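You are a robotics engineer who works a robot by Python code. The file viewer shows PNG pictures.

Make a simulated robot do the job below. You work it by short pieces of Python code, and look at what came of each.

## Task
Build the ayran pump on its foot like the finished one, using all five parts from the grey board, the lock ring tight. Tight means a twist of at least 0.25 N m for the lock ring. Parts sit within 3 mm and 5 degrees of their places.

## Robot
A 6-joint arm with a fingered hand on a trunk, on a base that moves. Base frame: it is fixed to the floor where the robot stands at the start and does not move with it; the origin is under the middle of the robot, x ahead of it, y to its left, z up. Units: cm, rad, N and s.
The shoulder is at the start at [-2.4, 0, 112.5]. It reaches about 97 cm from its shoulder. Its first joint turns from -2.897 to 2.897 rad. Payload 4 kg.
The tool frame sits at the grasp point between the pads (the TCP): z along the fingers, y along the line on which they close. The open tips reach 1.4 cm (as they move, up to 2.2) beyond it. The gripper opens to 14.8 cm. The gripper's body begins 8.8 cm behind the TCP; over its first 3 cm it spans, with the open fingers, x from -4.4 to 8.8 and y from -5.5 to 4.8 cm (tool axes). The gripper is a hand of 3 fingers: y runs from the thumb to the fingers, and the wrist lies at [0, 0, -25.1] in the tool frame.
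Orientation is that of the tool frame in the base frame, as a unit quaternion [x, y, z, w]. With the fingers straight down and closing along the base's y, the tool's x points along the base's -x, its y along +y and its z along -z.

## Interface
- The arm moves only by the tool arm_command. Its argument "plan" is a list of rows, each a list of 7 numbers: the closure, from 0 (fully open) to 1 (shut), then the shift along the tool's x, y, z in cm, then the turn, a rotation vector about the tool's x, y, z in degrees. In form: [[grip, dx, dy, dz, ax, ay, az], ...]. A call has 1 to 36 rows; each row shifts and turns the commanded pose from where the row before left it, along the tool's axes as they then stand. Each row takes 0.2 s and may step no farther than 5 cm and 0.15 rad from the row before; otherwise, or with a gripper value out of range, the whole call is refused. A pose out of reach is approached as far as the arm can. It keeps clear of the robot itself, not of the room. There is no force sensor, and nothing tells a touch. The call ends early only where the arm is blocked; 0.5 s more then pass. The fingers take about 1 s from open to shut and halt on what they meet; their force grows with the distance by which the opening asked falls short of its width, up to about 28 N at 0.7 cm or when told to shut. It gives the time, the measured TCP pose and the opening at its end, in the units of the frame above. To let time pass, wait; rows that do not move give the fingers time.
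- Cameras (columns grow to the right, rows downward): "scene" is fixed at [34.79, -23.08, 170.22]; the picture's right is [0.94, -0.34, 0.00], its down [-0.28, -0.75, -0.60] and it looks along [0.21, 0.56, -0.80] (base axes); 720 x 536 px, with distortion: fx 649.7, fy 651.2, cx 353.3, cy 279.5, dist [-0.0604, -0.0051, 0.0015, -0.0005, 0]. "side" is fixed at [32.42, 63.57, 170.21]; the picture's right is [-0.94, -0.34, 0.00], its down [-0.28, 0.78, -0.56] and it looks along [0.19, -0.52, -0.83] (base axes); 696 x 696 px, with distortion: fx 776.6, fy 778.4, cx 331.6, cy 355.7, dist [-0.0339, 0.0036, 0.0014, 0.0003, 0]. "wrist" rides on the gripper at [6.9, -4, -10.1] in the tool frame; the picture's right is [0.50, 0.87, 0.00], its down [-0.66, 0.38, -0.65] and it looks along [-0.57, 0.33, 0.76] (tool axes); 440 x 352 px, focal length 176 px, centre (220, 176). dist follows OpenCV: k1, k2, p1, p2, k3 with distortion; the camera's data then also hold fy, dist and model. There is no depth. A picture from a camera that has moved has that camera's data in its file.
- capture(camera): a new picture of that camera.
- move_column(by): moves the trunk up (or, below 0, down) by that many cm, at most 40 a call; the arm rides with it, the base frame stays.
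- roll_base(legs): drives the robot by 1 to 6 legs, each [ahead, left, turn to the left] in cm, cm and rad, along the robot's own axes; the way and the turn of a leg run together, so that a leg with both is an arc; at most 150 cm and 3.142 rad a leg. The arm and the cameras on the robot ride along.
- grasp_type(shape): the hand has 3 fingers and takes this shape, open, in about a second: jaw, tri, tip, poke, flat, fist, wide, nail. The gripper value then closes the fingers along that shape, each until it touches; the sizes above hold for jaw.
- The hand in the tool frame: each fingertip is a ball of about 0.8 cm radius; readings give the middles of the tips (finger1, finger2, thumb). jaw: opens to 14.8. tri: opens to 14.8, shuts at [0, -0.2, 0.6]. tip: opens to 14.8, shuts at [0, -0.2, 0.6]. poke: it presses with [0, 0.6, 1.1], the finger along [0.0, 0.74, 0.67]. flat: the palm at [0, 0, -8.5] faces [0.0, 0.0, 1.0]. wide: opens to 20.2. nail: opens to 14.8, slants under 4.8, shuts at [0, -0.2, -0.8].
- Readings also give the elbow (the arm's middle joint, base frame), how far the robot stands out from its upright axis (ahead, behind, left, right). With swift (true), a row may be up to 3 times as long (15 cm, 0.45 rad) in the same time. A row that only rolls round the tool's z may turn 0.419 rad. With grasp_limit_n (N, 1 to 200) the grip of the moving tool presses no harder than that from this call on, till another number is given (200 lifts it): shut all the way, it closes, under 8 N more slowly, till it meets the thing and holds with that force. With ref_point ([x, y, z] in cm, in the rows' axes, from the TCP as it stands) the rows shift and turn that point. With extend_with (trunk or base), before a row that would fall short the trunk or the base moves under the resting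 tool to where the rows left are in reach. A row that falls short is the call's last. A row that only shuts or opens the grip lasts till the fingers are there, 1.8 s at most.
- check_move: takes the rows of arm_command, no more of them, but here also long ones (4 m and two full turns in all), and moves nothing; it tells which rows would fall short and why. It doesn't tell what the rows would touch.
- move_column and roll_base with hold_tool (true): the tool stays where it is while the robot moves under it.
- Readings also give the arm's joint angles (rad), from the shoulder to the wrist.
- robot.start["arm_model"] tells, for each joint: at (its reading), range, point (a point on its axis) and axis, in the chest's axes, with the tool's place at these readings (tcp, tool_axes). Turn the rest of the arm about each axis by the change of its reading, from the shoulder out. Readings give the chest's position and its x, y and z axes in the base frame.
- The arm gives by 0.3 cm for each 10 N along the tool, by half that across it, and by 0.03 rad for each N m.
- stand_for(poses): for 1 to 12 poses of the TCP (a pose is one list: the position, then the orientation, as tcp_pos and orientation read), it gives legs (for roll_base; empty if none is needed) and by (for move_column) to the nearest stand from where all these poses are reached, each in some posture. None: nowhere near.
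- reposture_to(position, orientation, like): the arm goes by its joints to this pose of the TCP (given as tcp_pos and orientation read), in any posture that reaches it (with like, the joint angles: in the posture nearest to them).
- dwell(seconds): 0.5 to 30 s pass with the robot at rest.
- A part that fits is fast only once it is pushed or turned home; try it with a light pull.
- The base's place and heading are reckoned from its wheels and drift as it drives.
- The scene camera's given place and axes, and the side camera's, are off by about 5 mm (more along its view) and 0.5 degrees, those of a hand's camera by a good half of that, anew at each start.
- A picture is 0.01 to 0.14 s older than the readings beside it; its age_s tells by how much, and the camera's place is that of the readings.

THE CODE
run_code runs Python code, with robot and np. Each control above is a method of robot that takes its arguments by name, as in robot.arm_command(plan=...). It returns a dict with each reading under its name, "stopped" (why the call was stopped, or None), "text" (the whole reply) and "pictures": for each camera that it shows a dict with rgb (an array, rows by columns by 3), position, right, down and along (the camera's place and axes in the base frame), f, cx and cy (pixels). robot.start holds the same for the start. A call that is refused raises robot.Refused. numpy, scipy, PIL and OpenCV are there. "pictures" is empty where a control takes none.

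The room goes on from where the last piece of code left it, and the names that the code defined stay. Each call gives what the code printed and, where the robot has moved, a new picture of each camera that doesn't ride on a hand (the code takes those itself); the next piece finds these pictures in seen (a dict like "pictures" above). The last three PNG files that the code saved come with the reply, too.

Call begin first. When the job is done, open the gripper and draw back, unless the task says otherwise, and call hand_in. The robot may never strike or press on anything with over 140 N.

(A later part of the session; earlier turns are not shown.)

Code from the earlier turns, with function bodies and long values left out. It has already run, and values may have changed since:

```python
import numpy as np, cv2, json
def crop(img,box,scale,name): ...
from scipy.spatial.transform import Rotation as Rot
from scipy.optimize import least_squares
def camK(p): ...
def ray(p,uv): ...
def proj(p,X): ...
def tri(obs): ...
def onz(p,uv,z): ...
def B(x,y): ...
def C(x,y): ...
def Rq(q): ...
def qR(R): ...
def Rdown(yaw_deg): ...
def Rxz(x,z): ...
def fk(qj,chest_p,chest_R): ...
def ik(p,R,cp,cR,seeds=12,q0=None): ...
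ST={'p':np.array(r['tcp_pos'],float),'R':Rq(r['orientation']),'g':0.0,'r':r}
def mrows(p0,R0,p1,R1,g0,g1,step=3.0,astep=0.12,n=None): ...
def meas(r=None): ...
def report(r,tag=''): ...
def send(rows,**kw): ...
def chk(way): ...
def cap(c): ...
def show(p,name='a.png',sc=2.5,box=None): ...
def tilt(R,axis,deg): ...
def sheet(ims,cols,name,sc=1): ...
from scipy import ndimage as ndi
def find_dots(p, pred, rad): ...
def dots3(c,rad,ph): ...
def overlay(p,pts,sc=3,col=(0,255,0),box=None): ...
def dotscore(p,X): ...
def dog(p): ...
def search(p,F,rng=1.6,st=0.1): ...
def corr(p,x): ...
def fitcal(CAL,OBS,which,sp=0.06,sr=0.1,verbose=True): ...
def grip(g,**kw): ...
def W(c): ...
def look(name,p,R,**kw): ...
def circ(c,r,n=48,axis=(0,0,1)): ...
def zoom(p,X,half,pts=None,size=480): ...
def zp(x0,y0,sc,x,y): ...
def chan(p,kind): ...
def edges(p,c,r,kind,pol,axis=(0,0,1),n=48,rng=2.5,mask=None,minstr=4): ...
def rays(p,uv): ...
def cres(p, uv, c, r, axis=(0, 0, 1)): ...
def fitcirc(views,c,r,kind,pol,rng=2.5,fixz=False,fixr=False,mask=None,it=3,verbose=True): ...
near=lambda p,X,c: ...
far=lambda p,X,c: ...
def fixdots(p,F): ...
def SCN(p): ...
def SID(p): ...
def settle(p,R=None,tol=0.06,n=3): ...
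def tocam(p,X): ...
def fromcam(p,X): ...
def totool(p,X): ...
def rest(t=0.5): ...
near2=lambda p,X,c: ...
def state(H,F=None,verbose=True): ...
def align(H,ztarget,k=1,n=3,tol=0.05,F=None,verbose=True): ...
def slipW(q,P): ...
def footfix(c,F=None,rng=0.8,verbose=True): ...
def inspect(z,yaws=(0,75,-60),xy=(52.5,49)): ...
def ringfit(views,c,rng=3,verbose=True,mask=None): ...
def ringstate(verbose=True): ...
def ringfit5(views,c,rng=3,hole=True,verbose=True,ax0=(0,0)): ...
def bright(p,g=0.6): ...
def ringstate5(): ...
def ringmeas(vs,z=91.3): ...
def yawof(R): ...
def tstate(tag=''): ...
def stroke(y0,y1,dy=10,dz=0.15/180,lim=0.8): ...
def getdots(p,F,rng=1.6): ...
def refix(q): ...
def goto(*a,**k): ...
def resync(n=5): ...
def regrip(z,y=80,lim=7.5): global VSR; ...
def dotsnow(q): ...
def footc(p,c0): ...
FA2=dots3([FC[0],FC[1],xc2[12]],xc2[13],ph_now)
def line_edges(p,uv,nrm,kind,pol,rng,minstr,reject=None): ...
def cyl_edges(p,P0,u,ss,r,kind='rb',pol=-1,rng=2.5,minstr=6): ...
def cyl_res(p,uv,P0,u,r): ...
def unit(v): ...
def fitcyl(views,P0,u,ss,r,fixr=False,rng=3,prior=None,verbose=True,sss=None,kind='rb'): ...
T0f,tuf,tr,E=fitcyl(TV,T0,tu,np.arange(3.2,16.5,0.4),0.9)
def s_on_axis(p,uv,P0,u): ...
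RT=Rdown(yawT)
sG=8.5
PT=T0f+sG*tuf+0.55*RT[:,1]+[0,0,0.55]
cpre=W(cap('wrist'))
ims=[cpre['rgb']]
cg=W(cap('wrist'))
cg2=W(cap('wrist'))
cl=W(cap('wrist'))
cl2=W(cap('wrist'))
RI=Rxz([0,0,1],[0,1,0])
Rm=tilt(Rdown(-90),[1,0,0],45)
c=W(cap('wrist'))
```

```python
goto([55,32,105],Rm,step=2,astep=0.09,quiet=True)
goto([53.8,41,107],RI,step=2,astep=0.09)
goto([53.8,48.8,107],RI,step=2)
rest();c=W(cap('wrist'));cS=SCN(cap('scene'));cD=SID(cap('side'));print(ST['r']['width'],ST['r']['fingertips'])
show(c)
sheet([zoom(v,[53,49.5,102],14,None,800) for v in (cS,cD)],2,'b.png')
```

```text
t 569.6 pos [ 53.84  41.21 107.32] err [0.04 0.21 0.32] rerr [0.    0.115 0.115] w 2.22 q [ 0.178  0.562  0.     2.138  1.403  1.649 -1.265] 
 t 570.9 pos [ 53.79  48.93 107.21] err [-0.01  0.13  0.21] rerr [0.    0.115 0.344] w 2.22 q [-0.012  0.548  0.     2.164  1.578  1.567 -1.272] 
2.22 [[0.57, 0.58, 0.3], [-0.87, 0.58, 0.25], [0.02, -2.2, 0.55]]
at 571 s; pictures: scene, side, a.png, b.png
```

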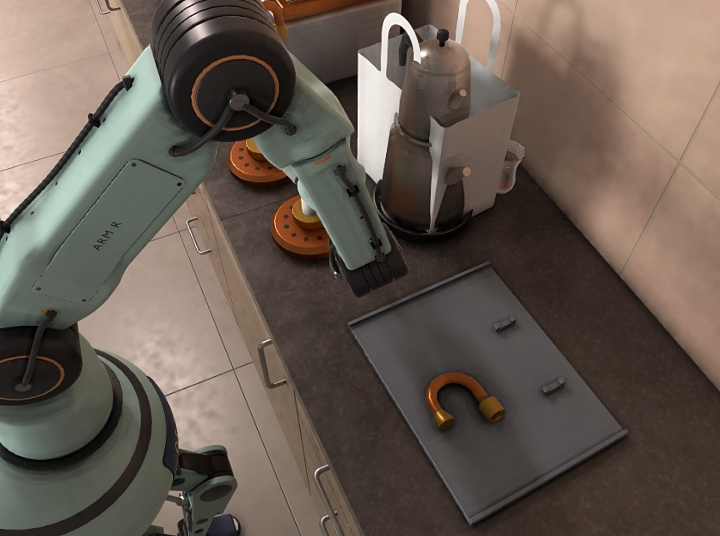

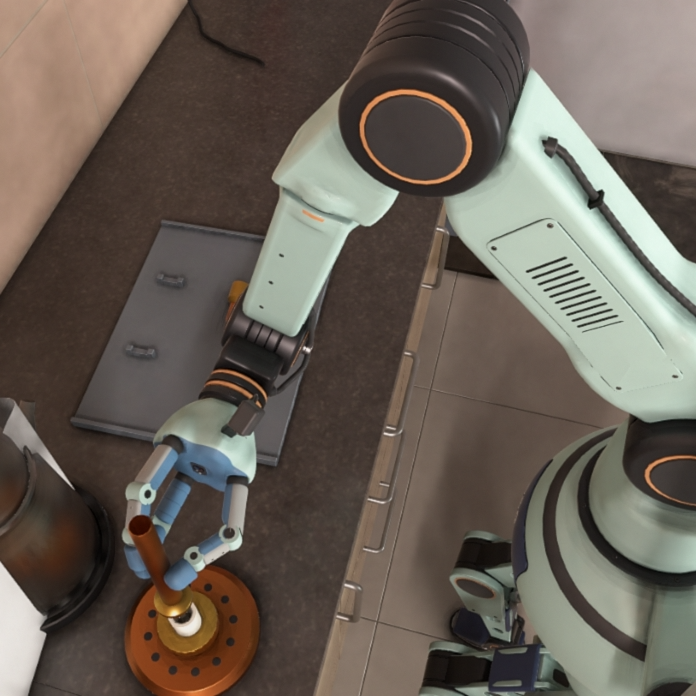

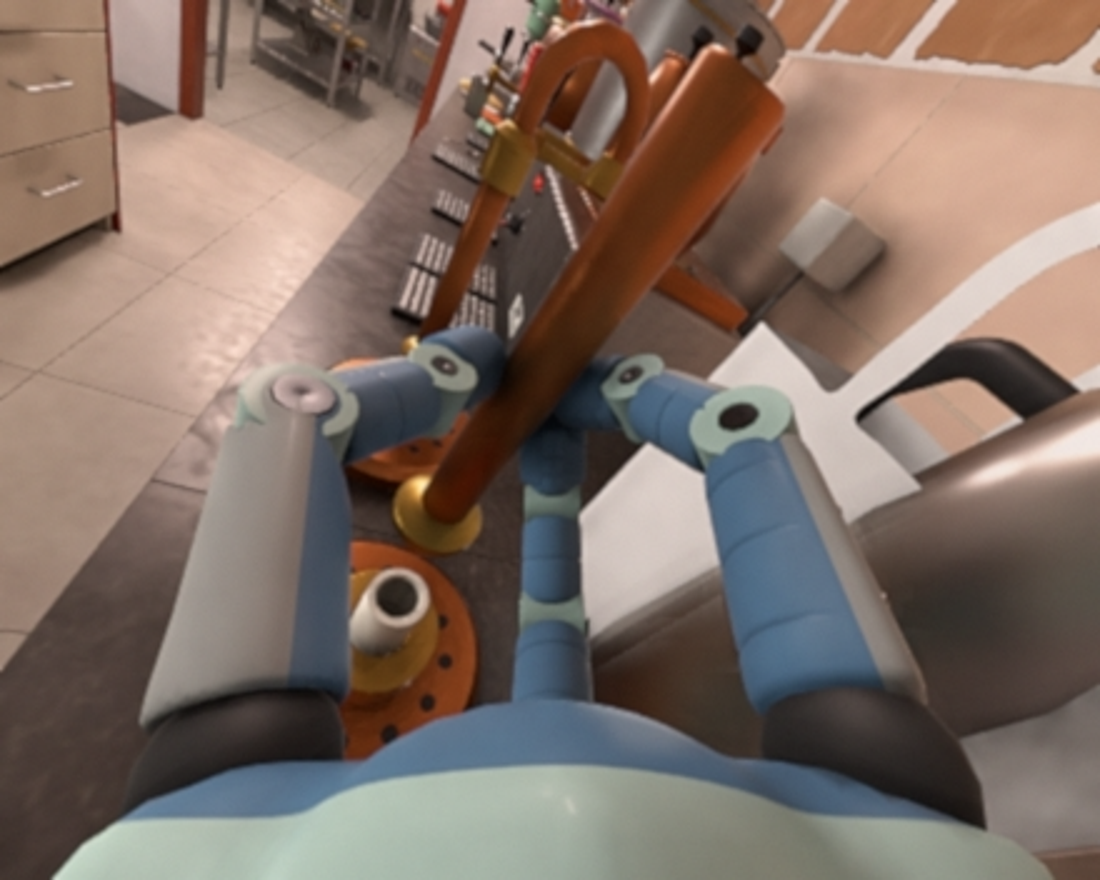

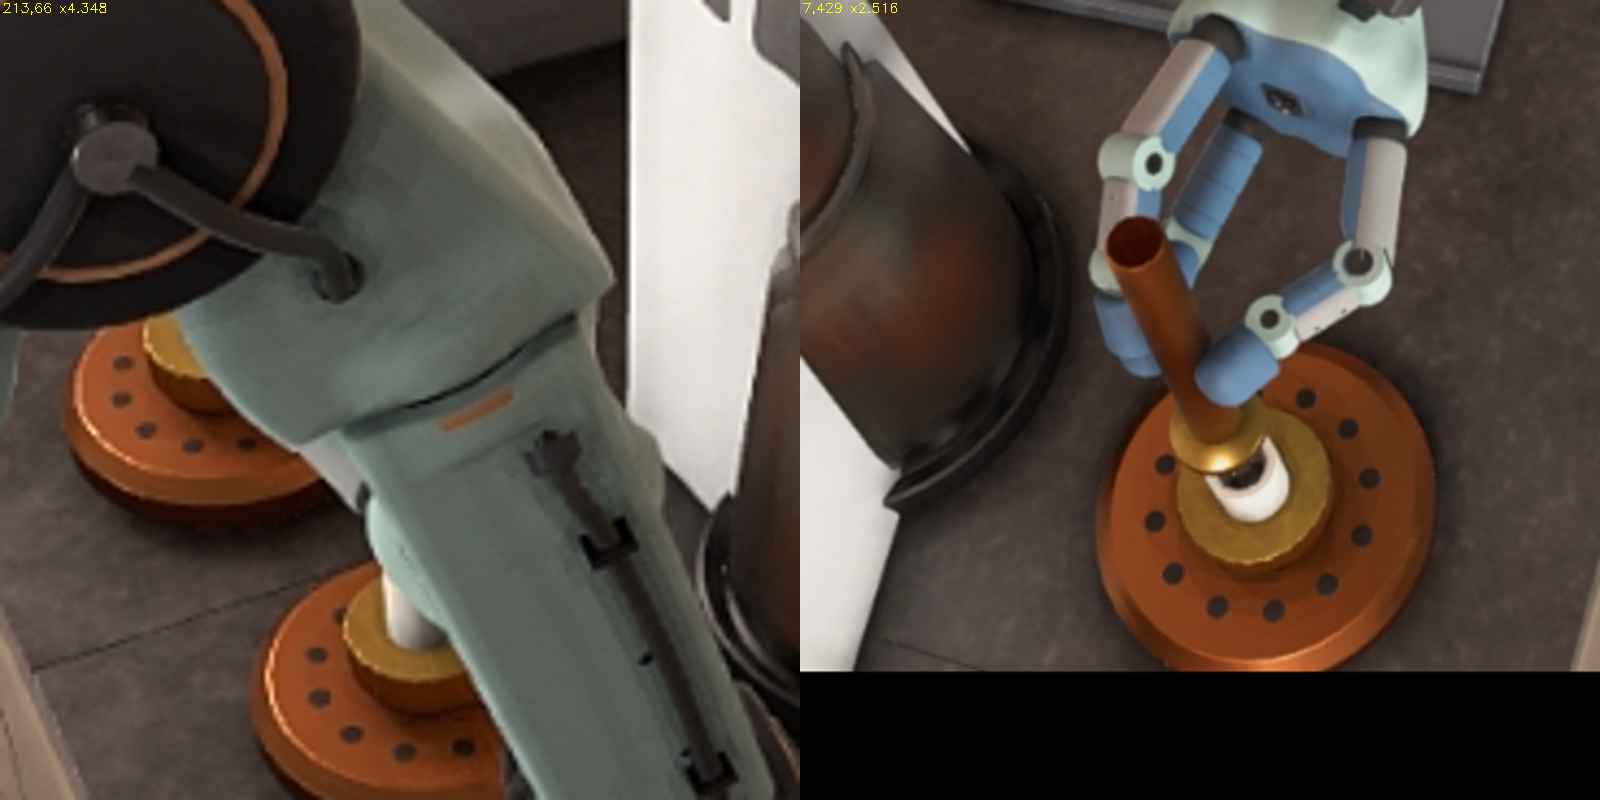

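```python
def cedges(p,c,r,axis,rng=2.5,n=48,mask=None,minstr=10):
    """strongest colour edge near a projected circle"""
    X=circ(c,r,n,axis);uv=proj(p,X);t=np.roll(uv,-1,0)-np.roll(uv,1,0);nrm=np.c_[t[:,1],-t[:,0]];nrm/=np.linalg.norm(nrm,axis=1)[:,None]
    nrm*=np.sign(((uv-uv.mean(0))*nrm).sum(1))[:,None]
    I=ndi.gaussian_filter(p['rgb'].astype(float),(0.5,0.5,0));ss=np.arange(-rng,rng+.01,0.1);out=[]
    for i in range(n):
        if mask is not None and not mask(X[i]): continue
        P=uv[i]+ss[:,None]*nrm[i]
        if P.min()<3 or P[:,0].max()>I.shape[1]-4 or P[:,1].max()>I.shape[0]-4: continue
        x0,y0=max(int(uv[i,0])-10,0),max(int(uv[i,1])-10,0);sub=I[y0:y0+21,x0:x0+21]
        smp=lambda Q:np.stack([ndi.map_coordinates(sub[...,k],[Q[:,1]-y0,Q[:,0]-x0],order=3,mode='nearest') for k in range(3)],1)
        a,b=smp(P+0.5*nrm[i]),smp(P-0.5*nrm[i]);g=np.linalg.norm(a-b,axis=1)*np.exp(-(ss/(1.6*rng))**2);k=g.argmax()
        if (a[:,2]-a[:,0]).max()>12: continue
        if 0<k<len(ss)-1 and g[k]>minstr: out.append(P[k])
    return np.array(out).reshape(-1,2)
WB=np.array([53.01,49.51,94.07]);WT=np.array([53.044,49.495,94.195])
def wfix(c,verbose=True):
    """wrist view from the side: correct its position by the dots and the white neck's bore"""
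    x=np.zeros(3)
    mk=lambda x:dict(c,position=c['position']+x)
    uv=find_dots(c,proj(c,FA2),0.36*c['f']/((FA2-c['position'])@c['along']));pr=proj(c,FA2)
    ok=np.isfinite(uv[:,0])&(np.linalg.norm(np.nan_to_num(uv-pr),axis=1)<2.5)
    for it in range(2):
        E=cedges(mk(x),WB,0.975,[0,0,1],rng=2,minstr=30) if verbose!='nobore' else np.zeros((0,2))
        f=lambda y:np.r_[(proj(mk(y-1),FA2)-uv)[ok].ravel()/0.2,cres(mk(y-1),E,WB,0.975)/0.8,(y-1)/0.08]
        x=least_squares(f,x+1,loss='soft_l1').x-1
    if verbose: print('wrist shift',x,'dots',ok.sum(),'bore pts',len(E))
    return mk(x)
def sfix(cD):
    uv=find_dots(cD,proj(cD,FA2),3.6);pr=proj(cD,FA2);ok=np.isfinite(uv[:,0])&(np.linalg.norm(np.nan_to_num(uv-pr),axis=1)<2)
    d=np.median((uv-pr)[ok],0) if ok.sum()>2 else np.zeros(2);return dict(cD,cx=cD['cx']+d[0],cy=cD['cy']+d[1]),d
CR,CS=1.77,1.75
def tubefit(q,d,B0,u0,verbose=True,rng=4):
    x=np.r_[B0,u0[0]/u0[2],u0[1]/u0[2]]
    for it in range(5):
        B_,u=x[:3],unit([x[3],x[4],1]);R_=rng if it<2 else 1.5
        E1=cyl_edges(q,B_,u,np.r_[np.arange(3.2,7.2,0.3),np.arange(9.5,13.5,0.3)],0.9,kind='rb',rng=R_)
        sidem=lambda p,c,lo,hi:(lambda X:lo<unit((X-c)[:2])@unit((p['position']-c)[:2])<hi)
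        cc=B_+CS*u;tt=B_+16.9*u
        E2=cedges(q,cc,CR,u,rng=R_,mask=sidem(q,cc,-0.55,0.75));E3=cedges(d,cc,CR,u,rng=R_,mask=sidem(d,cc,-0.5,1.1));E4=cedges(d,tt,0.9,u,rng=R_,mask=sidem(d,tt,-1.1,0.2))
        E5=cyl_edges(d,B_,u,np.arange(10.5,16.5,0.4),0.9,kind='rb',rng=R_)
        def f(y):
            B2,u2=y[:3],unit([y[3],y[4],1])
            return np.r_[cyl_res(q,E1,B2,u2,0.905),cres(q,E2,B2+CS*u2,CR,u2),cres(d,E3,B2+CS*u2,CR,u2),cres(d,E4,B2+16.9*u2,0.9,u2),cyl_res(d,E5,B2,u2,0.9)]
        rr=least_squares(f,x,loss='soft_l1',f_scale=0.3);x=rr.x
    if verbose: print('bottom',np.r_[x[:2]-WT[:2],x[2]],'tilt deg',np.degrees(x[3:]).round(2),'n',len(E1),len(E2),len(E3),len(E4),len(E5),'med',np.median(np.abs(rr.fun)).round(2))
    return x[:3],unit([x[3],x[4],1]),(np.vstack([E1,E2]),np.vstack([E3,E4,E5]))
q=wfix(c);d,dd=sfix(cD);print(dd)
cc,_=tri([(q,(437/2.5,514/2.5)),(d,(7+(1218-800)/2.516,429+428/2.516))]);print(cc,_)
top=onz(d,(7+(1135-800)/2.516,429+242/2.516),cc[2]+15.1);print(top)
u=unit(top-cc);B_,u,EE=tubefit(q,d,cc-CS*u,u)
def tubepts(B_,u): return np.vstack([circ(B_+CS*u,CR,24,u),circ(B_+16.9*u,0.9,16,u),circ(B_,0.9,16,u),circ(WT,1.4,20)])
def tubeshow(q,d,B_,u,name='a.png'):
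    sheet([zoom(q,B_+1*u,5,tubepts(B_,u),560),zoom(d,B_+7*u,6,tubepts(B_,u),560),overlay(q,EE[0],560/260,box=(100,0,360,260))],3,name)
tubeshow(q,d,B_,u)
```

```text
wrist shift [ 0.008 -0.138 -0.046] dots 3 bore pts 48
[ 0.264 -0.047]
[ 52.662  49.794 100.124] [0.05, 0.05]
[ 52.953  48.684 115.224]
bottom [-0.354  0.249 98.36 ] tilt deg [ 1.04 -3.51] n 29 17 26 21 12 med 0.36
at 571 s; pictures: a.png
```

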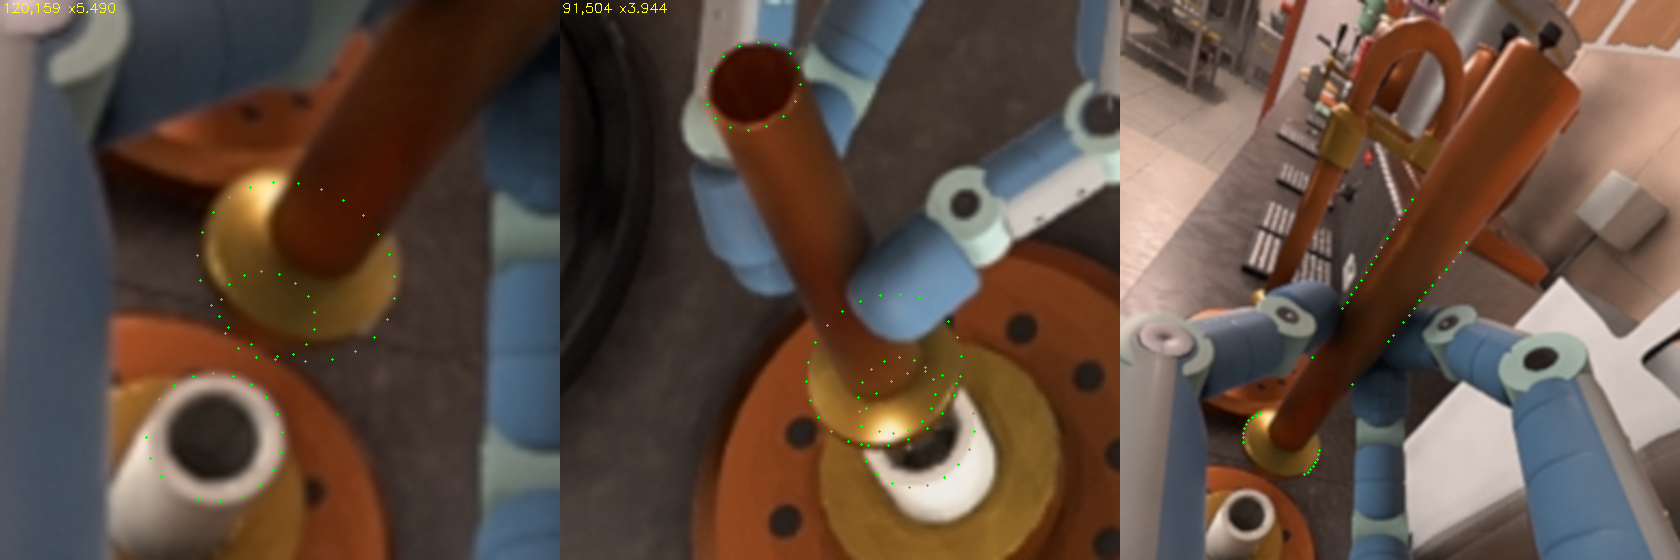

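```python
CR=1.75
def tubefit(q,d,B0,u0,verbose=True,rng=3.5):
    x=np.r_[B0,u0[0]/u0[2],u0[1]/u0[2]]
    sidem=lambda p,c,lo,hi:(lambda X:lo<unit((X-c)[:2])@unit((p['position']-c)[:2])<=hi)
    for it in range(5):
        B_,u=x[:3],unit([x[3],x[4],1]);R_=rng if it<2 else 1.5
        E1=cyl_edges(q,B_,u,np.r_[np.arange(3.2,7.2,0.3),np.arange(9.5,13.5,0.3)],0.9,kind='rb',rng=R_)
        E5=cyl_edges(d,B_,u,np.arange(10.5,16.5,0.4),0.9,kind='rb',rng=R_)
        CI=[(q,1.56,CR,0.0,1.1),(q,1.84,CR,-0.7,0.0),(d,1.56,CR,0.0,1.1),(d,1.84,CR,-0.5,0.0),(d,16.9,0.9,-1.1,0.2)]
        EC=[cedges(p,B_+s_*u,r_,u,rng=R_,mask=sidem(p,B_+s_*u,lo_,hi_)) for p,s_,r_,lo_,hi_ in CI]
        def f(y):
            B2,u2=y[:3],unit([y[3],y[4],1])
            return np.concatenate([cyl_res(q,E1,B2,u2,0.905),cyl_res(d,E5,B2,u2,0.9)]+[cres(ci[0],e,B2+ci[1]*u2,ci[2],u2) for ci,e in zip(CI,EC)])
        rr=least_squares(f,x,loss='soft_l1',f_scale=0.3);x=rr.x
    if verbose: print('bottom',np.r_[x[:2]-WT[:2],x[2]],'tilt deg',np.degrees(x[3:]).round(2),'n',len(E1),len(E5),[len(e) for e in EC],'med',np.median(np.abs(rr.fun)).round(2))
    return x[:3],unit([x[3],x[4],1]),(np.vstack([E1,EC[0],EC[1]]),np.vstack([E5]+EC[2:]))
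def tubepts(B_,u): return np.vstack([circ(B_+1.7*u,CR,24,u),circ(B_+16.9*u,0.9,16,u),circ(B_,0.9,16,u),circ(WT,1.4,20)])
B_,u,EE=tubefit(q,d,B_+[0.05,0.1,0.35],u)
print(totool(q,B_),q['Rt'].T@u)
tubeshow(q,d,B_,u)
```

```text
bottom [-0.314  0.211 98.427] tilt deg [ 0.83 -3.33] n 30 12 [15, 11, 21, 5, 21] med 0.45
[-8.797 -1.028  0.775] [ 0.998  0.011 -0.057]
at 571 s; pictures: a.png
```

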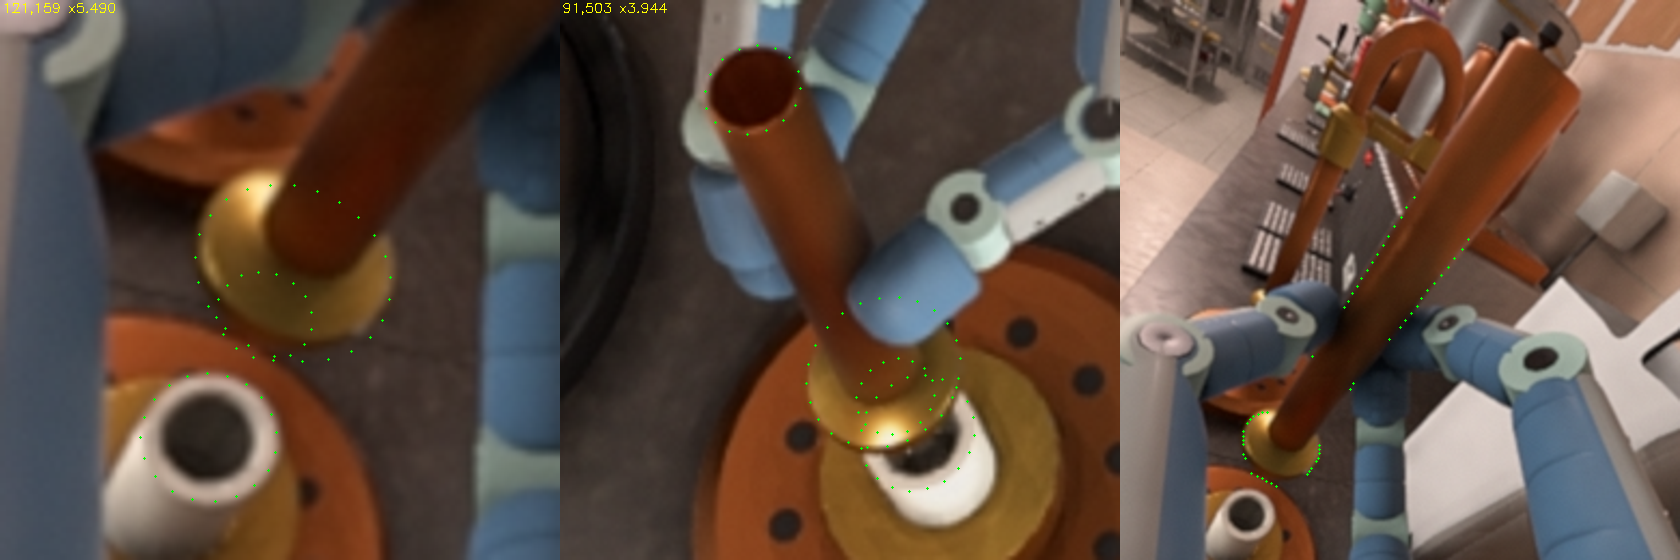

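```python
def brass(p):
    im=p['rgb'].astype(float);return (im[...,1]-im[...,2])-0.35*(im[...,0]-im[...,1])
_chan0=chan
def chan(p,kind): return brass(p) if kind=='brass' else _chan0(p,kind)
sidem=lambda p,c,lo,hi:(lambda X:lo<unit((X-c)[:2])@unit((p['position']-c)[:2])<=hi)
def tubefit(q,d,B0,u0,verbose=True,rng=4.5):
    x=np.r_[B0,u0[0]/u0[2],u0[1]/u0[2]]
    for it in range(5):
        B_,u=x[:3],unit([x[3],x[4],1]);R_=rng if it<2 else 1.5
        E1=cyl_edges(q,B_,u,np.r_[np.arange(3.2,7.2,0.3),np.arange(9.5,13.5,0.3)],0.9,kind='rb',rng=R_)
        E5=cyl_edges(d,B_,u,np.arange(10.5,16.5,0.4),0.9,kind='rb',rng=R_)
        CI=[(q,1.56,CR,0.0,1.1),(q,1.84,CR,-0.7,0.0),(d,1.56,CR,0.0,1.1),(d,1.84,CR,-0.5,0.0),(d,16.9,0.9,-1.1,0.2)]
        EC=[edges(p,B_+s_*u,r_,'brass',-1,axis=u,rng=R_,mask=sidem(p,B_+s_*u,lo_,hi_),minstr=7) for p,s_,r_,lo_,hi_ in CI[:4]]
        p,s_,r_,lo_,hi_=CI[4];EC.append(cedges(p,B_+s_*u,r_,u,rng=R_,mask=sidem(p,B_+s_*u,lo_,hi_)))
        def parts(y):
            B2,u2=y[:3],unit([y[3],y[4],1])
            return [cyl_res(q,E1,B2,u2,0.905),cyl_res(d,E5,B2,u2,0.9)]+[cres(ci[0],e,B2+ci[1]*u2,ci[2],u2) for ci,e in zip(CI,EC)]
        rr=least_squares(lambda y:np.concatenate(parts(y)),x,loss='soft_l1',f_scale=0.3);x=rr.x
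    if verbose: print('bottom',np.r_[x[:2]-WT[:2],x[2]],'tilt deg',np.degrees(x[3:]).round(2),'n',[len(e) for e in parts(x)],'med',[float(np.median(np.abs(e)).round(2)) if len(e) else None for e in parts(x)])
    return x[:3],unit([x[3],x[4],1]),(np.vstack([E1,EC[0],EC[1]]),np.vstack([E5]+EC[2:]))
B_,u,EE=tubefit(q,d,B_+[0.0,0.1,0.3],u)
print(totool(q,B_),q['Rt'].T@u)
tubeshow(q,d,B_,u)
sheet([overlay(q,EE[0],7,box=(140,170,220,250)),overlay(d,EE[1],560/120,box=(100,510,220,630))],2,'b.png')
```

```text
bottom [-0.331  0.888 98.2  ] tilt deg [ 1.1  -6.06] n [42, 13, 18, 11, 4, 0, 22] med [0.2, 0.78, 0.09, 0.41, 0.63, None, 0.11]
[-9.025 -1.04   1.451] [ 0.994  0.015 -0.104]
at 571 s; pictures: a.png, b.png
```

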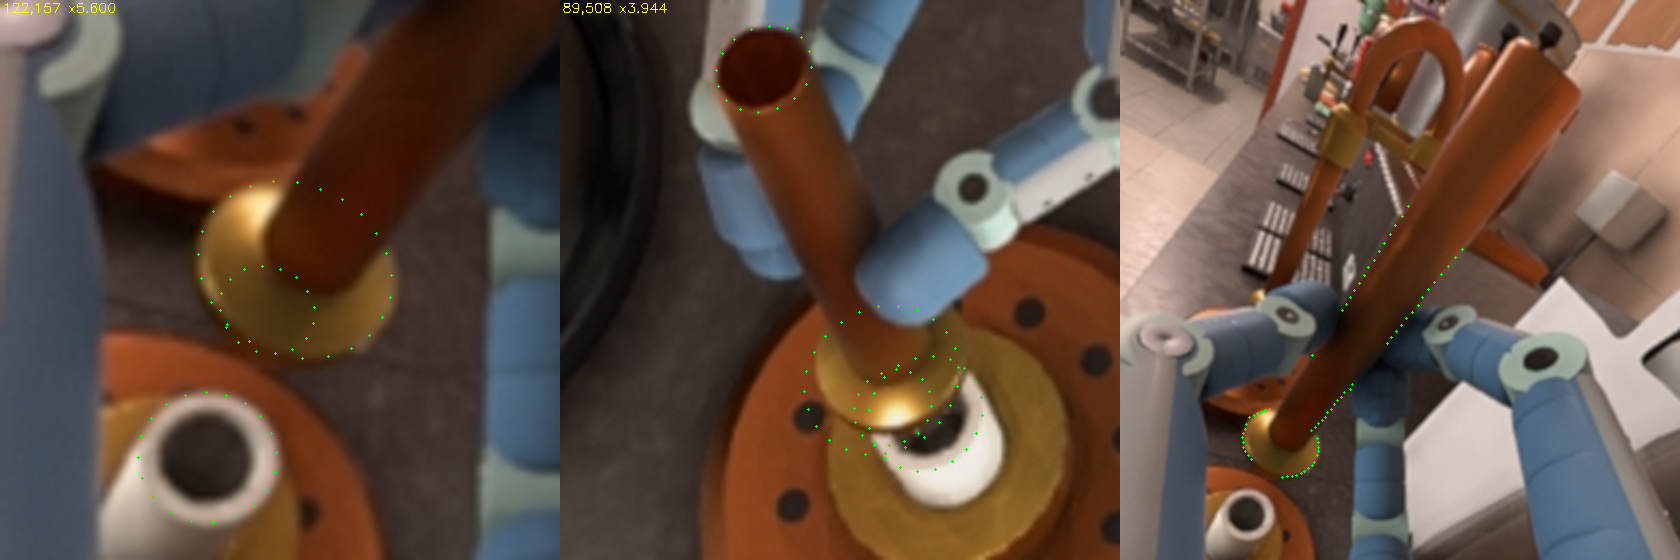

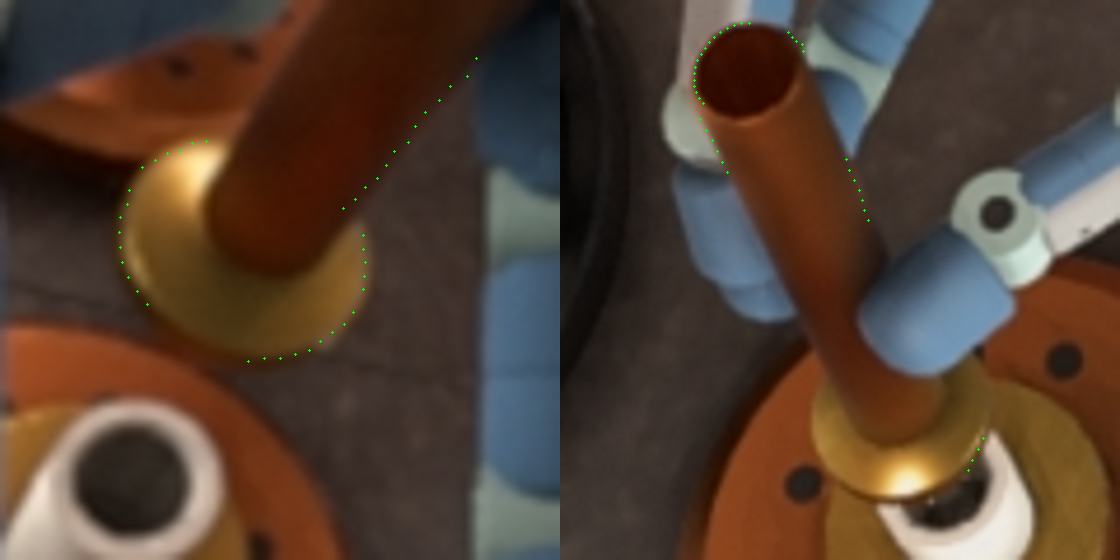

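```python
def tubefit(q,d,B0,u0,verbose=True,rng=3.5):
    x=np.r_[B0,u0[0]/u0[2],u0[1]/u0[2]]
    for it in range(5):
        B_,u=x[:3],unit([x[3],x[4],1]);R_=rng if it<2 else 1.8
        E1=cyl_edges(q,B_,u,np.r_[np.arange(3.2,7.2,0.3),np.arange(9.5,13.5,0.3)],0.9,kind='rb',rng=R_)
        E5=cyl_edges(d,B_,u,np.arange(10.5,16.5,0.4),0.9,kind='rb',rng=R_)
        CI=[(q,1.56,CR,0.0,1.1),(q,1.84,CR,-0.7,0.0),(d,1.56,CR,0.0,1.1),(d,1.84,CR,-0.5,0.0),(d,16.9,0.9,-1.1,0.2)]
        EC=[edges(p,B_+s_*u,r_,'brass',-1,axis=u,rng=R_,mask=sidem(p,B_+s_*u,lo_,hi_),minstr=7) for p,s_,r_,lo_,hi_ in CI[:2]]
        EC+=[cedges(p,B_+s_*u,r_,u,rng=min(R_,2.2),mask=sidem(p,B_+s_*u,lo_,hi_)) for p,s_,r_,lo_,hi_ in CI[2:]]
        def parts(y):
            B2,u2=y[:3],unit([y[3],y[4],1])
            return [cyl_res(q,E1,B2,u2,0.905),cyl_res(d,E5,B2,u2,0.9)]+[cres(ci[0],e,B2+ci[1]*u2,ci[2],u2) for ci,e in zip(CI,EC)]
        rr=least_squares(lambda y:np.concatenate(parts(y)),x,loss='soft_l1',f_scale=0.5);x=rr.x
    if verbose: print('bottom',np.r_[x[:2]-WT[:2],x[2]],'tilt deg',np.degrees(x[3:]).round(2),'n',[len(e) for e in parts(x)],'med',[float(np.median(np.abs(e)).round(2)) if len(e) else None for e in parts(x)])
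    return x[:3],unit([x[3],x[4],1]),(np.vstack([E1,EC[0],EC[1]]),np.vstack([E5]+EC[2:]))
B_,u,EE=tubefit(q,d,np.array([WT[0]-0.33,WT[1]+0.3,98.85]),unit([0.017,-0.05,1]))
print(totool(q,B_),q['Rt'].T@u)
tubeshow(q,d,B_,u)
```

```text
bottom [-0.533  0.303 99.027] tilt deg [ 2.07 -3.92] n [42, 11, 19, 4, 20, 4, 10] med [0.41, 0.1, 0.21, 1.14, 0.25, 0.2, 0.5]
[-8.198 -1.248  0.869] [ 0.997  0.032 -0.067]
at 571 s; pictures: a.png
```

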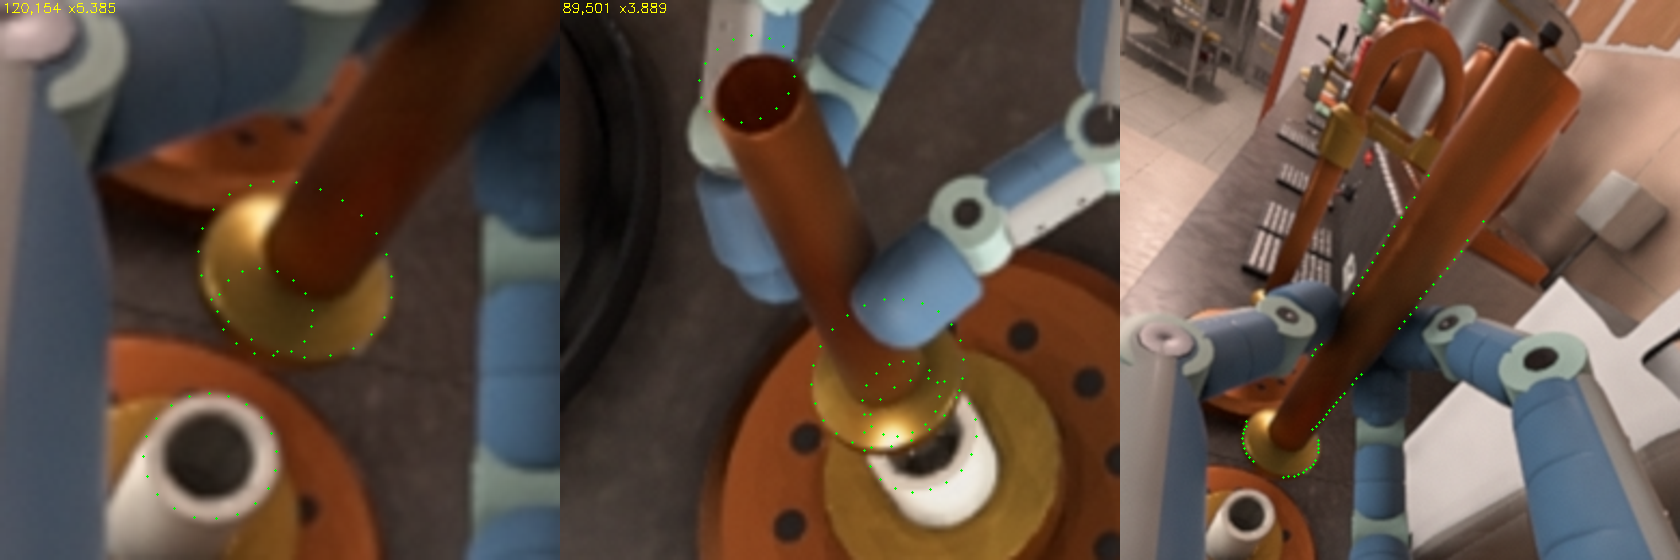

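```python
cc,e_=tri([(q,(174.4,205.4)),(d,(172.9,599.2))]);top=onz(d,(140.3,524.6),cc[2]+15.15);u=unit(top-cc);print(cc,e_,top,np.degrees(u[:2]))
B_,u,EE=tubefit(q,d,cc-1.7*u,u,rng=1.8)
print(totool(q,B_),q['Rt'].T@u)
tubeshow(q,d,B_,u)
```

```text
[ 52.648  49.808 100.126] [0.03, 0.03] [ 52.944  48.654 115.276] [ 1.113 -4.353]
bottom [-0.473  0.382 98.271] tilt deg [ 1.58 -4.12] n [38, 11, 4, 11, 15, 5, 21] med [0.43, 0.36, 1.1, 0.57, 0.77, 0.23, 0.43]
[-8.954 -1.185  0.946] [ 0.997  0.024 -0.071]
at 571 s; pictures: a.png
```

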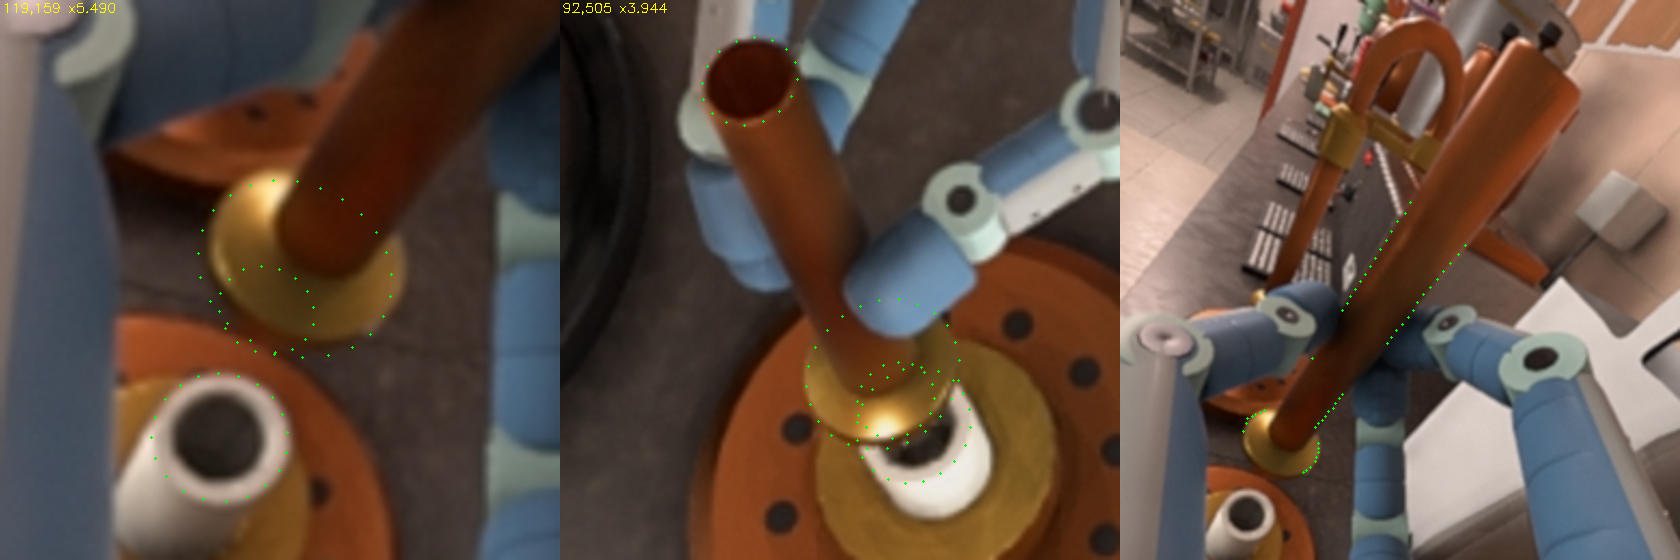

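```python
def circ2d(p,c,u,segs,finder,rng=2.5,freer=True):
    """segs: (ds, r, lo, hi). Fit a sideways shift (and a radius offset); returns the centre's pixel"""
    K,dd,Rc,pc=camK(p);v=unit(c-pc);e1=unit(np.cross(v,Rc[1]));e2=np.cross(v,e1);x=np.zeros(3)
    for it in range(4):
        c2=c+x[0]*e1+x[1]*e2
        E=[finder(p,c2+ds*u,r_+x[2],u,rng if it<2 else 1.5,sidem(p,c2+ds*u,lo_,hi_)) for ds,r_,lo_,hi_ in segs]
        f=lambda y:np.concatenate([cres(p,e,c+(y[0]-1)*e1+(y[1]-1)*e2+sg[0]*u,sg[1]+y[2]-1,u) for sg,e in zip(segs,E)]+[[(y[2]-1)*(8 if freer else 300)],(y[:2]-1)*0.3])
        rr=least_squares(f,x+1,loss='soft_l1',f_scale=0.4);x=rr.x-1
    return proj(p,c+x[0]*e1+x[1]*e2)[0],np.vstack(E),x[2],np.median(np.abs(rr.fun))
fb=lambda p,c,r_,u,rng,m:edges(p,c,r_,'brass',-1,axis=u,rng=rng,mask=m,minstr=7)
fc=lambda p,c,r_,u,rng,m:cedges(p,c,r_,u,rng=rng,mask=m)
def tubefit(q,d,B0,u0,verbose=True):
    cc=B0+1.7*u0;top=B0+16.9*u0
    uq,Eq,r1_,m1=circ2d(q,cc,u0,[(-0.14,CR,0,1.1),(0.14,CR,-0.7,0)],fb,rng=3)
    ud,Ed,r2_,m2=circ2d(d,cc,u0,[(-0.14,CR,0,1.1),(0.14,CR,-0.5,0)],fc,rng=2.2)
    ut,Et,r3_,m3=circ2d(d,top,u0,[(0,0.9,-1.1,0.25)],fc,rng=2.2,freer=False)
    cc,e_=tri([(q,uq),(d,ud)]);top=onz(d,ut,cc[2]+15.2*u0[2]);u=unit(top-cc);B_=cc-1.7*u
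    E1=cyl_edges(q,B_,u,np.arange(9.5,14.5,0.3),0.9,kind='rb',rng=3)
    o,v=rays(q,E1);n=np.cross(v,u);n/=np.linalg.norm(n,axis=1)[:,None];sd_=n@(B_-o);off=(np.median(sd_[sd_>0])+np.median(sd_[sd_<0]))/2
    if verbose: print('bottom',np.r_[B_[:2]-WT[:2],B_[2]],'tilt',np.degrees(u[:2]).round(2),'tri',e_,'dr',np.round([r1_,r2_],2),'med',np.round([m1,m2,m3],2),'n',len(Eq),len(Ed),len(Et),'upper tube off %.2f'%off)
    return B_,u,(np.vstack([Eq,E1]),np.vstack([Ed,Et]))
u=unit(top-cc);B_,u,EE=tubefit(q,d,cc-1.7*u,u)
B_,u,EE=tubefit(q,d,B_,u)
print(totool(q,B_),q['Rt'].T@u)
tubeshow(q,d,B_,u)
```

```text
bottom [-0.423  0.28  98.792] tilt [ 0.55 -3.37] tri [0.01, 0.01] dr [-0.06 -0.03] med [0.19 0.22 0.1 ] n 29 26 23 upper tube off -0.18
bottom [-0.419  0.261 98.81 ] tilt [ 0.45 -3.24] tri [0.01, 0.01] dr [-0.09 -0.03] med [0.11 0.18 0.1 ] n 29 25 23 upper tube off -0.06
[-8.414 -1.134  0.826] [ 0.998  0.004 -0.056]
at 571 s; pictures: a.png
```

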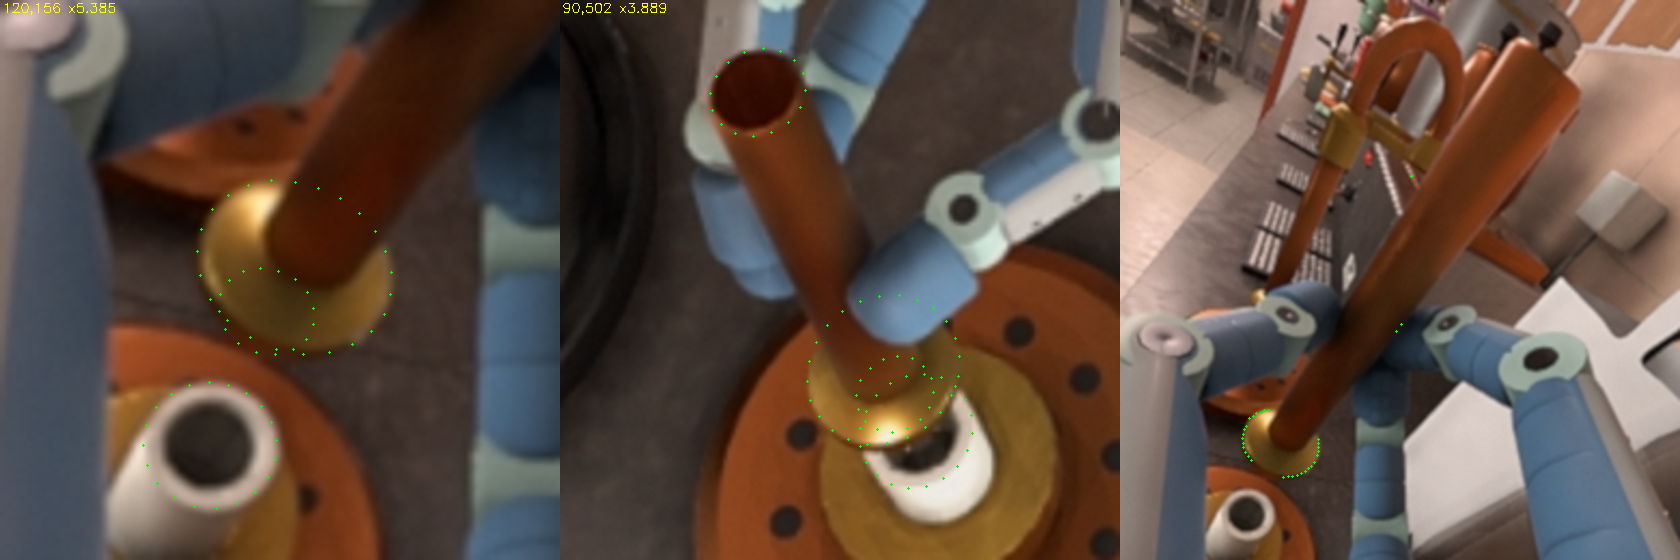

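```python
def move_part(B_,u,Btarget,frac_rot=1.0,step=1.0):
    """move the held part so that its point B_ (with axis u) goes to Btarget, upright"""
    rv=np.cross(unit(u),[0,0,1]);Q=Rot.from_rotvec(rv*frac_rot).as_matrix()
    pm=q['tcp']
    newp=ST['p']+(np.array(Btarget)+Q@(pm-B_)-pm)
    goto(newp,Q@ST['R'],step=step,astep=0.03,quiet=True);return Q
u=unit([np.radians(1.2),np.radians(-3.3),1])
HTB,HTU=tocam(q,B_),camK(q)[2]@u
move_part(B_,u,[WT[0],WT[1],95.6])
def tubestate(bore=True):
    global q,d,B_,u,EE,HTB,HTU
    rest();c=W(cap('wrist'));q=wfix(c,verbose=True if bore else 'nobore');d,dd=sfix(SID(cap('side')))
    B0,u0=fromcam(q,HTB),camK(q)[2].T@HTU
    print('cmd',ST['p'],'read',ST['r']['tcp_pos'],'held',np.r_[B0[:2]-WT[:2],B0[2]],np.degrees(u0[:2]).round(2),ST['r']['fingertips'])
    B_,u,EE=tubefit(q,d,B0,unit(u0+[-0.012,0,0]))
tubestate(bore=False)
tubeshow(q,d,B_,u)
```

```text
wrist shift [ 0.004 -0.221 -0.108] dots 4 bore pts 0
cmd [ 54.043  49.024 103.846] read [54.09, 49.0, 104.12] held [ 0.042 -0.144 95.678] [ 0.04 -0.05] [[0.57, 0.58, 0.3], [-0.87, 0.58, 0.25], [0.02, -2.2, 0.55]]
bottom [ 0.053 -0.098 95.63 ] tilt [-0.63 -0.13] tri [0.01, 0.01] dr [-0.11 -0.02] med [0.19 0.2  0.09] n 27 25 17 upper tube off -0.17
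at 573 s; pictures: scene, side, a.png
```

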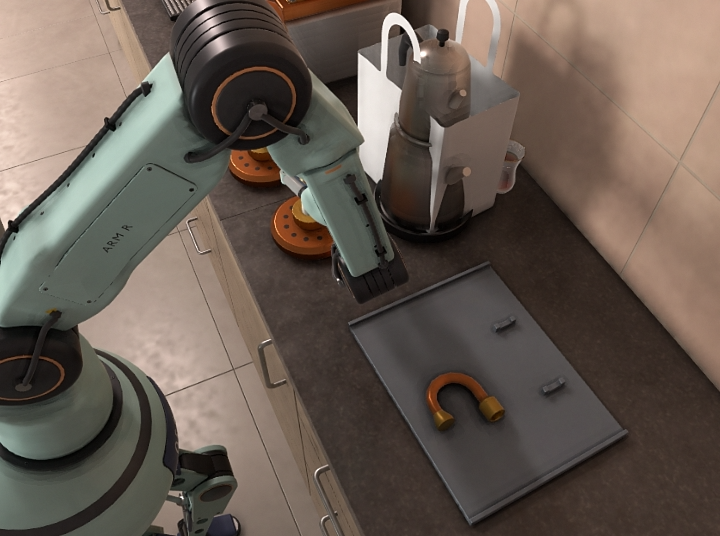

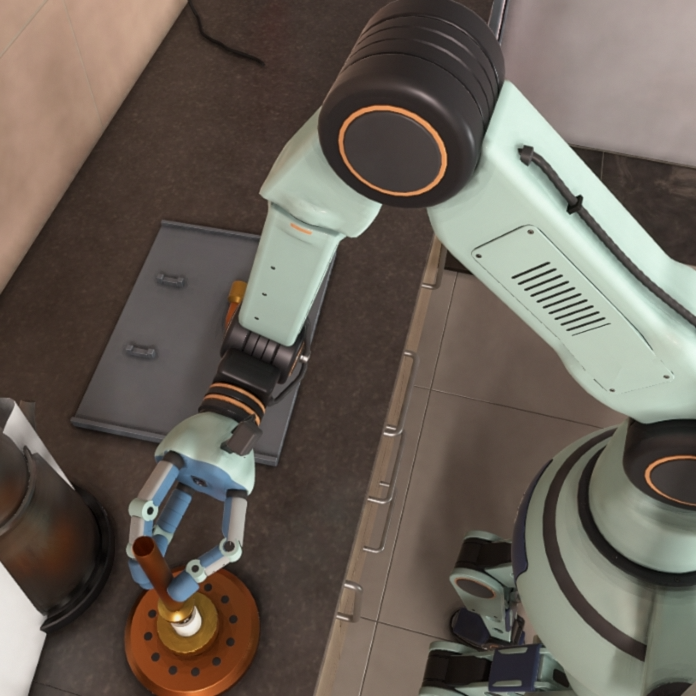

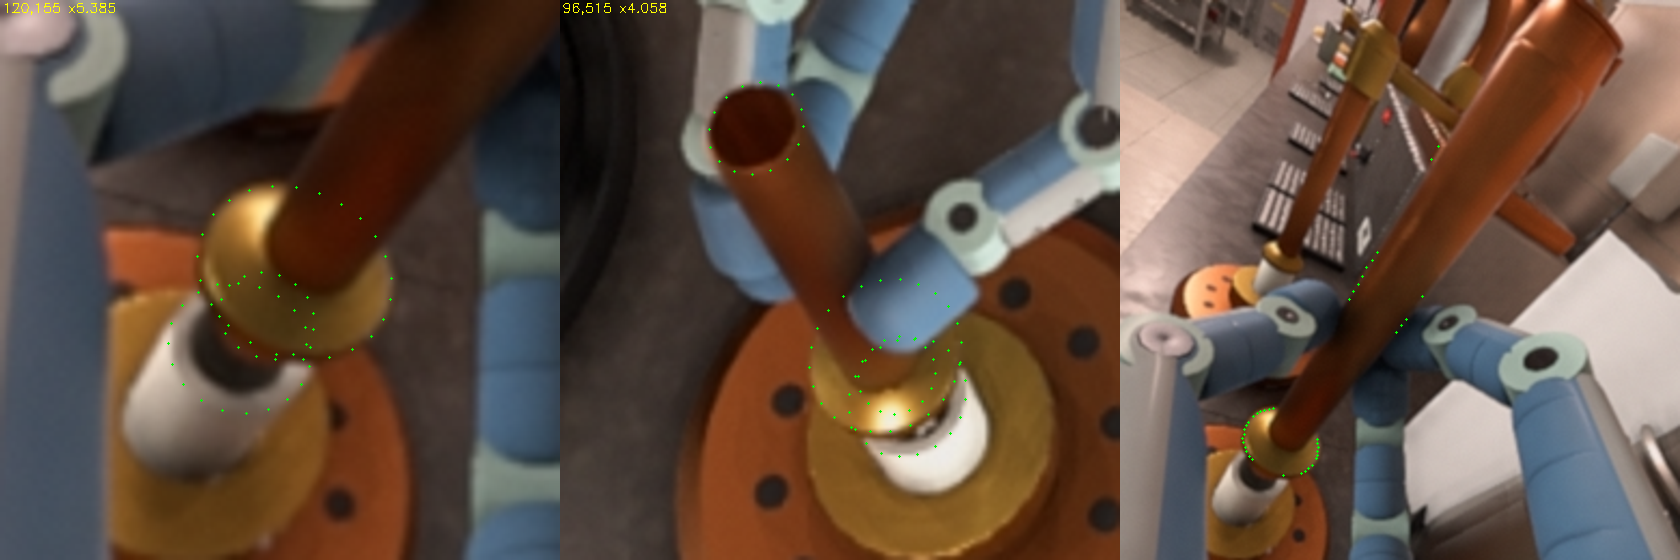

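```python
HTB=tocam(q,B_)
def tstep(z,gain=0.7):
    e=WT[:2]+[-0.01,0.01]-B_[:2]
    goto(ST['p']+[gain*e[0],gain*e[1],z],step=0.3,quiet=True);tubestate(bore=False)
tstep(-1.1,0.9)
tstep(0.0,0.8) if np.linalg.norm(B_[:2]-WT[:2])>0.07 else None
off0=B_[2]-ST['p'][2];ims=[]
for k in range(5):
    tstep(-0.35,0.5);ims.append(zoom(q,B_+1*u,4,None,420));ims.append(zoom(d,B_+1*u,4,None,420))
    print('   lag %.2f'%(B_[2]-ST['p'][2]-off0))
    if B_[2]-ST['p'][2]-off0>0.22: break
sheet(ims,4,'a.png')
```

```text
wrist shift [-0.039 -0.086 -0.124] dots 4 bore pts 0
cmd [ 53.986  49.121 102.746] read [54.04, 49.21, 103.01] held [ 0.017 -0.048 94.507] [-0.02 -0.05] [[0.57, 0.58, 0.3], [-0.87, 0.58, 0.25], [0.02, -2.2, 0.55]]
bottom [ 0.003  0.087 94.328] tilt [-0.27 -0.72] tri [0.04, 0.04] dr [-0.1  -0.04] med [0.11 0.3  0.09] n 23 27 18 upper tube off -0.13
wrist shift [-0.046 -0.098 -0.02 ] dots 4 bore pts 0
cmd [ 53.976  49.06  102.746] read [54.01, 48.99, 102.99] held [ 0.001 -0.103 94.44 ] [-0.01  0.07] [[0.57, 0.58, 0.3], [-0.87, 0.58, 0.25], [0.02, -2.2, 0.55]]
bottom [-0.025  0.026 94.293] tilt [-0.29 -0.83] tri [0.05, 0.05] dr [-0.11 -0.04] med [0.2  0.25 0.12] n 22 24 18 upper tube off -0.13
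wrist shift [-0.038 -0.011 -0.189] dots 5 bore pts 0
cmd [ 53.984  49.052 102.396] read [53.96, 49.11, 102.54] held [-0.044 -0.042 94.049] [0.01 0.08] [[0.57, 0.58, 0.3], [-0.87, 0.58, 0.25], [0.02, -2.2, 0.55]]
bottom [-0.018 -0.002 93.952] tilt [-0.69 -0.46] tri [0.03, 0.03] dr [-0.11 -0.03] med [0.11 0.11 0.08] n 20 26 19 upper tube off -0.14
   lag 0.01
wrist shift [ 0.08  -0.076 -0.197] dots 5 bore pts 0
cmd [ 53.988  49.058 102.046] read [53.89, 49.16, 102.19] held [-0.027 -0.036 93.688] [-0.02 -0.06] [[0.57, 0.58, 0.3], [-0.87, 0.58, 0.25], [0.02, -2.2, 0.55]]
bottom [-0.01   0.013 93.58 ] tilt [-0.58 -0.59] tri [0.03, 0.03] dr [-0.12 -0.04] med [0.2  0.1  0.06] n 23 24 17 upper tube off -0.13
   lag -0.01
wrist shift [ 0.094 -0.188 -0.03 ] dots 3 bore pts 0
cmd [ 53.988  49.057 101.696] read [54.08, 49.07, 101.83] held [-0.036 -0.101 93.459] [0.01 0.02] [[0.57, 0.58, 0.3], [-0.87, 0.58, 0.25], [0.02, -2.2, 0.55]]
bottom [-0.039 -0.115 93.429] tilt [-0.52 -0.04] tri [0.02, 0.02] dr [-0.12  0.03] med [0.28 0.29 0.09] n 18 24 17 upper tube off -0.16
   lag 0.19
wrist shift [-0.02   0.011 -0.184] dots 5 bore pts 0
cmd [ 54.002  49.119 101.346] read [54.08, 49.09, 101.63] held [ 0.032 -0.025 93.045] [-0.04 -0.03] [[0.57, 0.58, 0.3], [-0.87, 0.58, 0.25], [0.02, -2.2, 0.55]]
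bottom [ 0.006  0.007 93.001] tilt [-0.42 -0.55] tri [0.03, 0.03] dr [-0.13 -0.02] med [0.29 0.17 0.02] n 19 24 17 upper tube off -0.15
   lag 0.11
wrist shift [ 0.173 -0.202 -0.008] dots 2 bore pts 0
cmd [ 53.995  49.121 100.996] read [54.06, 49.11, 101.45] held [ 0.034 -0.063 92.967] [ 0.08 -0.15] [[0.57, 0.58, 0.3], [-0.78, 0.56, 0.21], [-0.07, -2.31, 0.67]]
bottom [ 0.017 -0.056 92.898] tilt [-0.32 -0.1 ] tri [0.02, 0.02] dr [-0.12 -0.02] med [0.11 0.24 0.05] n 17 25 17 upper tube off -0.13
   lag 0.36
at 582 s; pictures: scene, side, a.png
```

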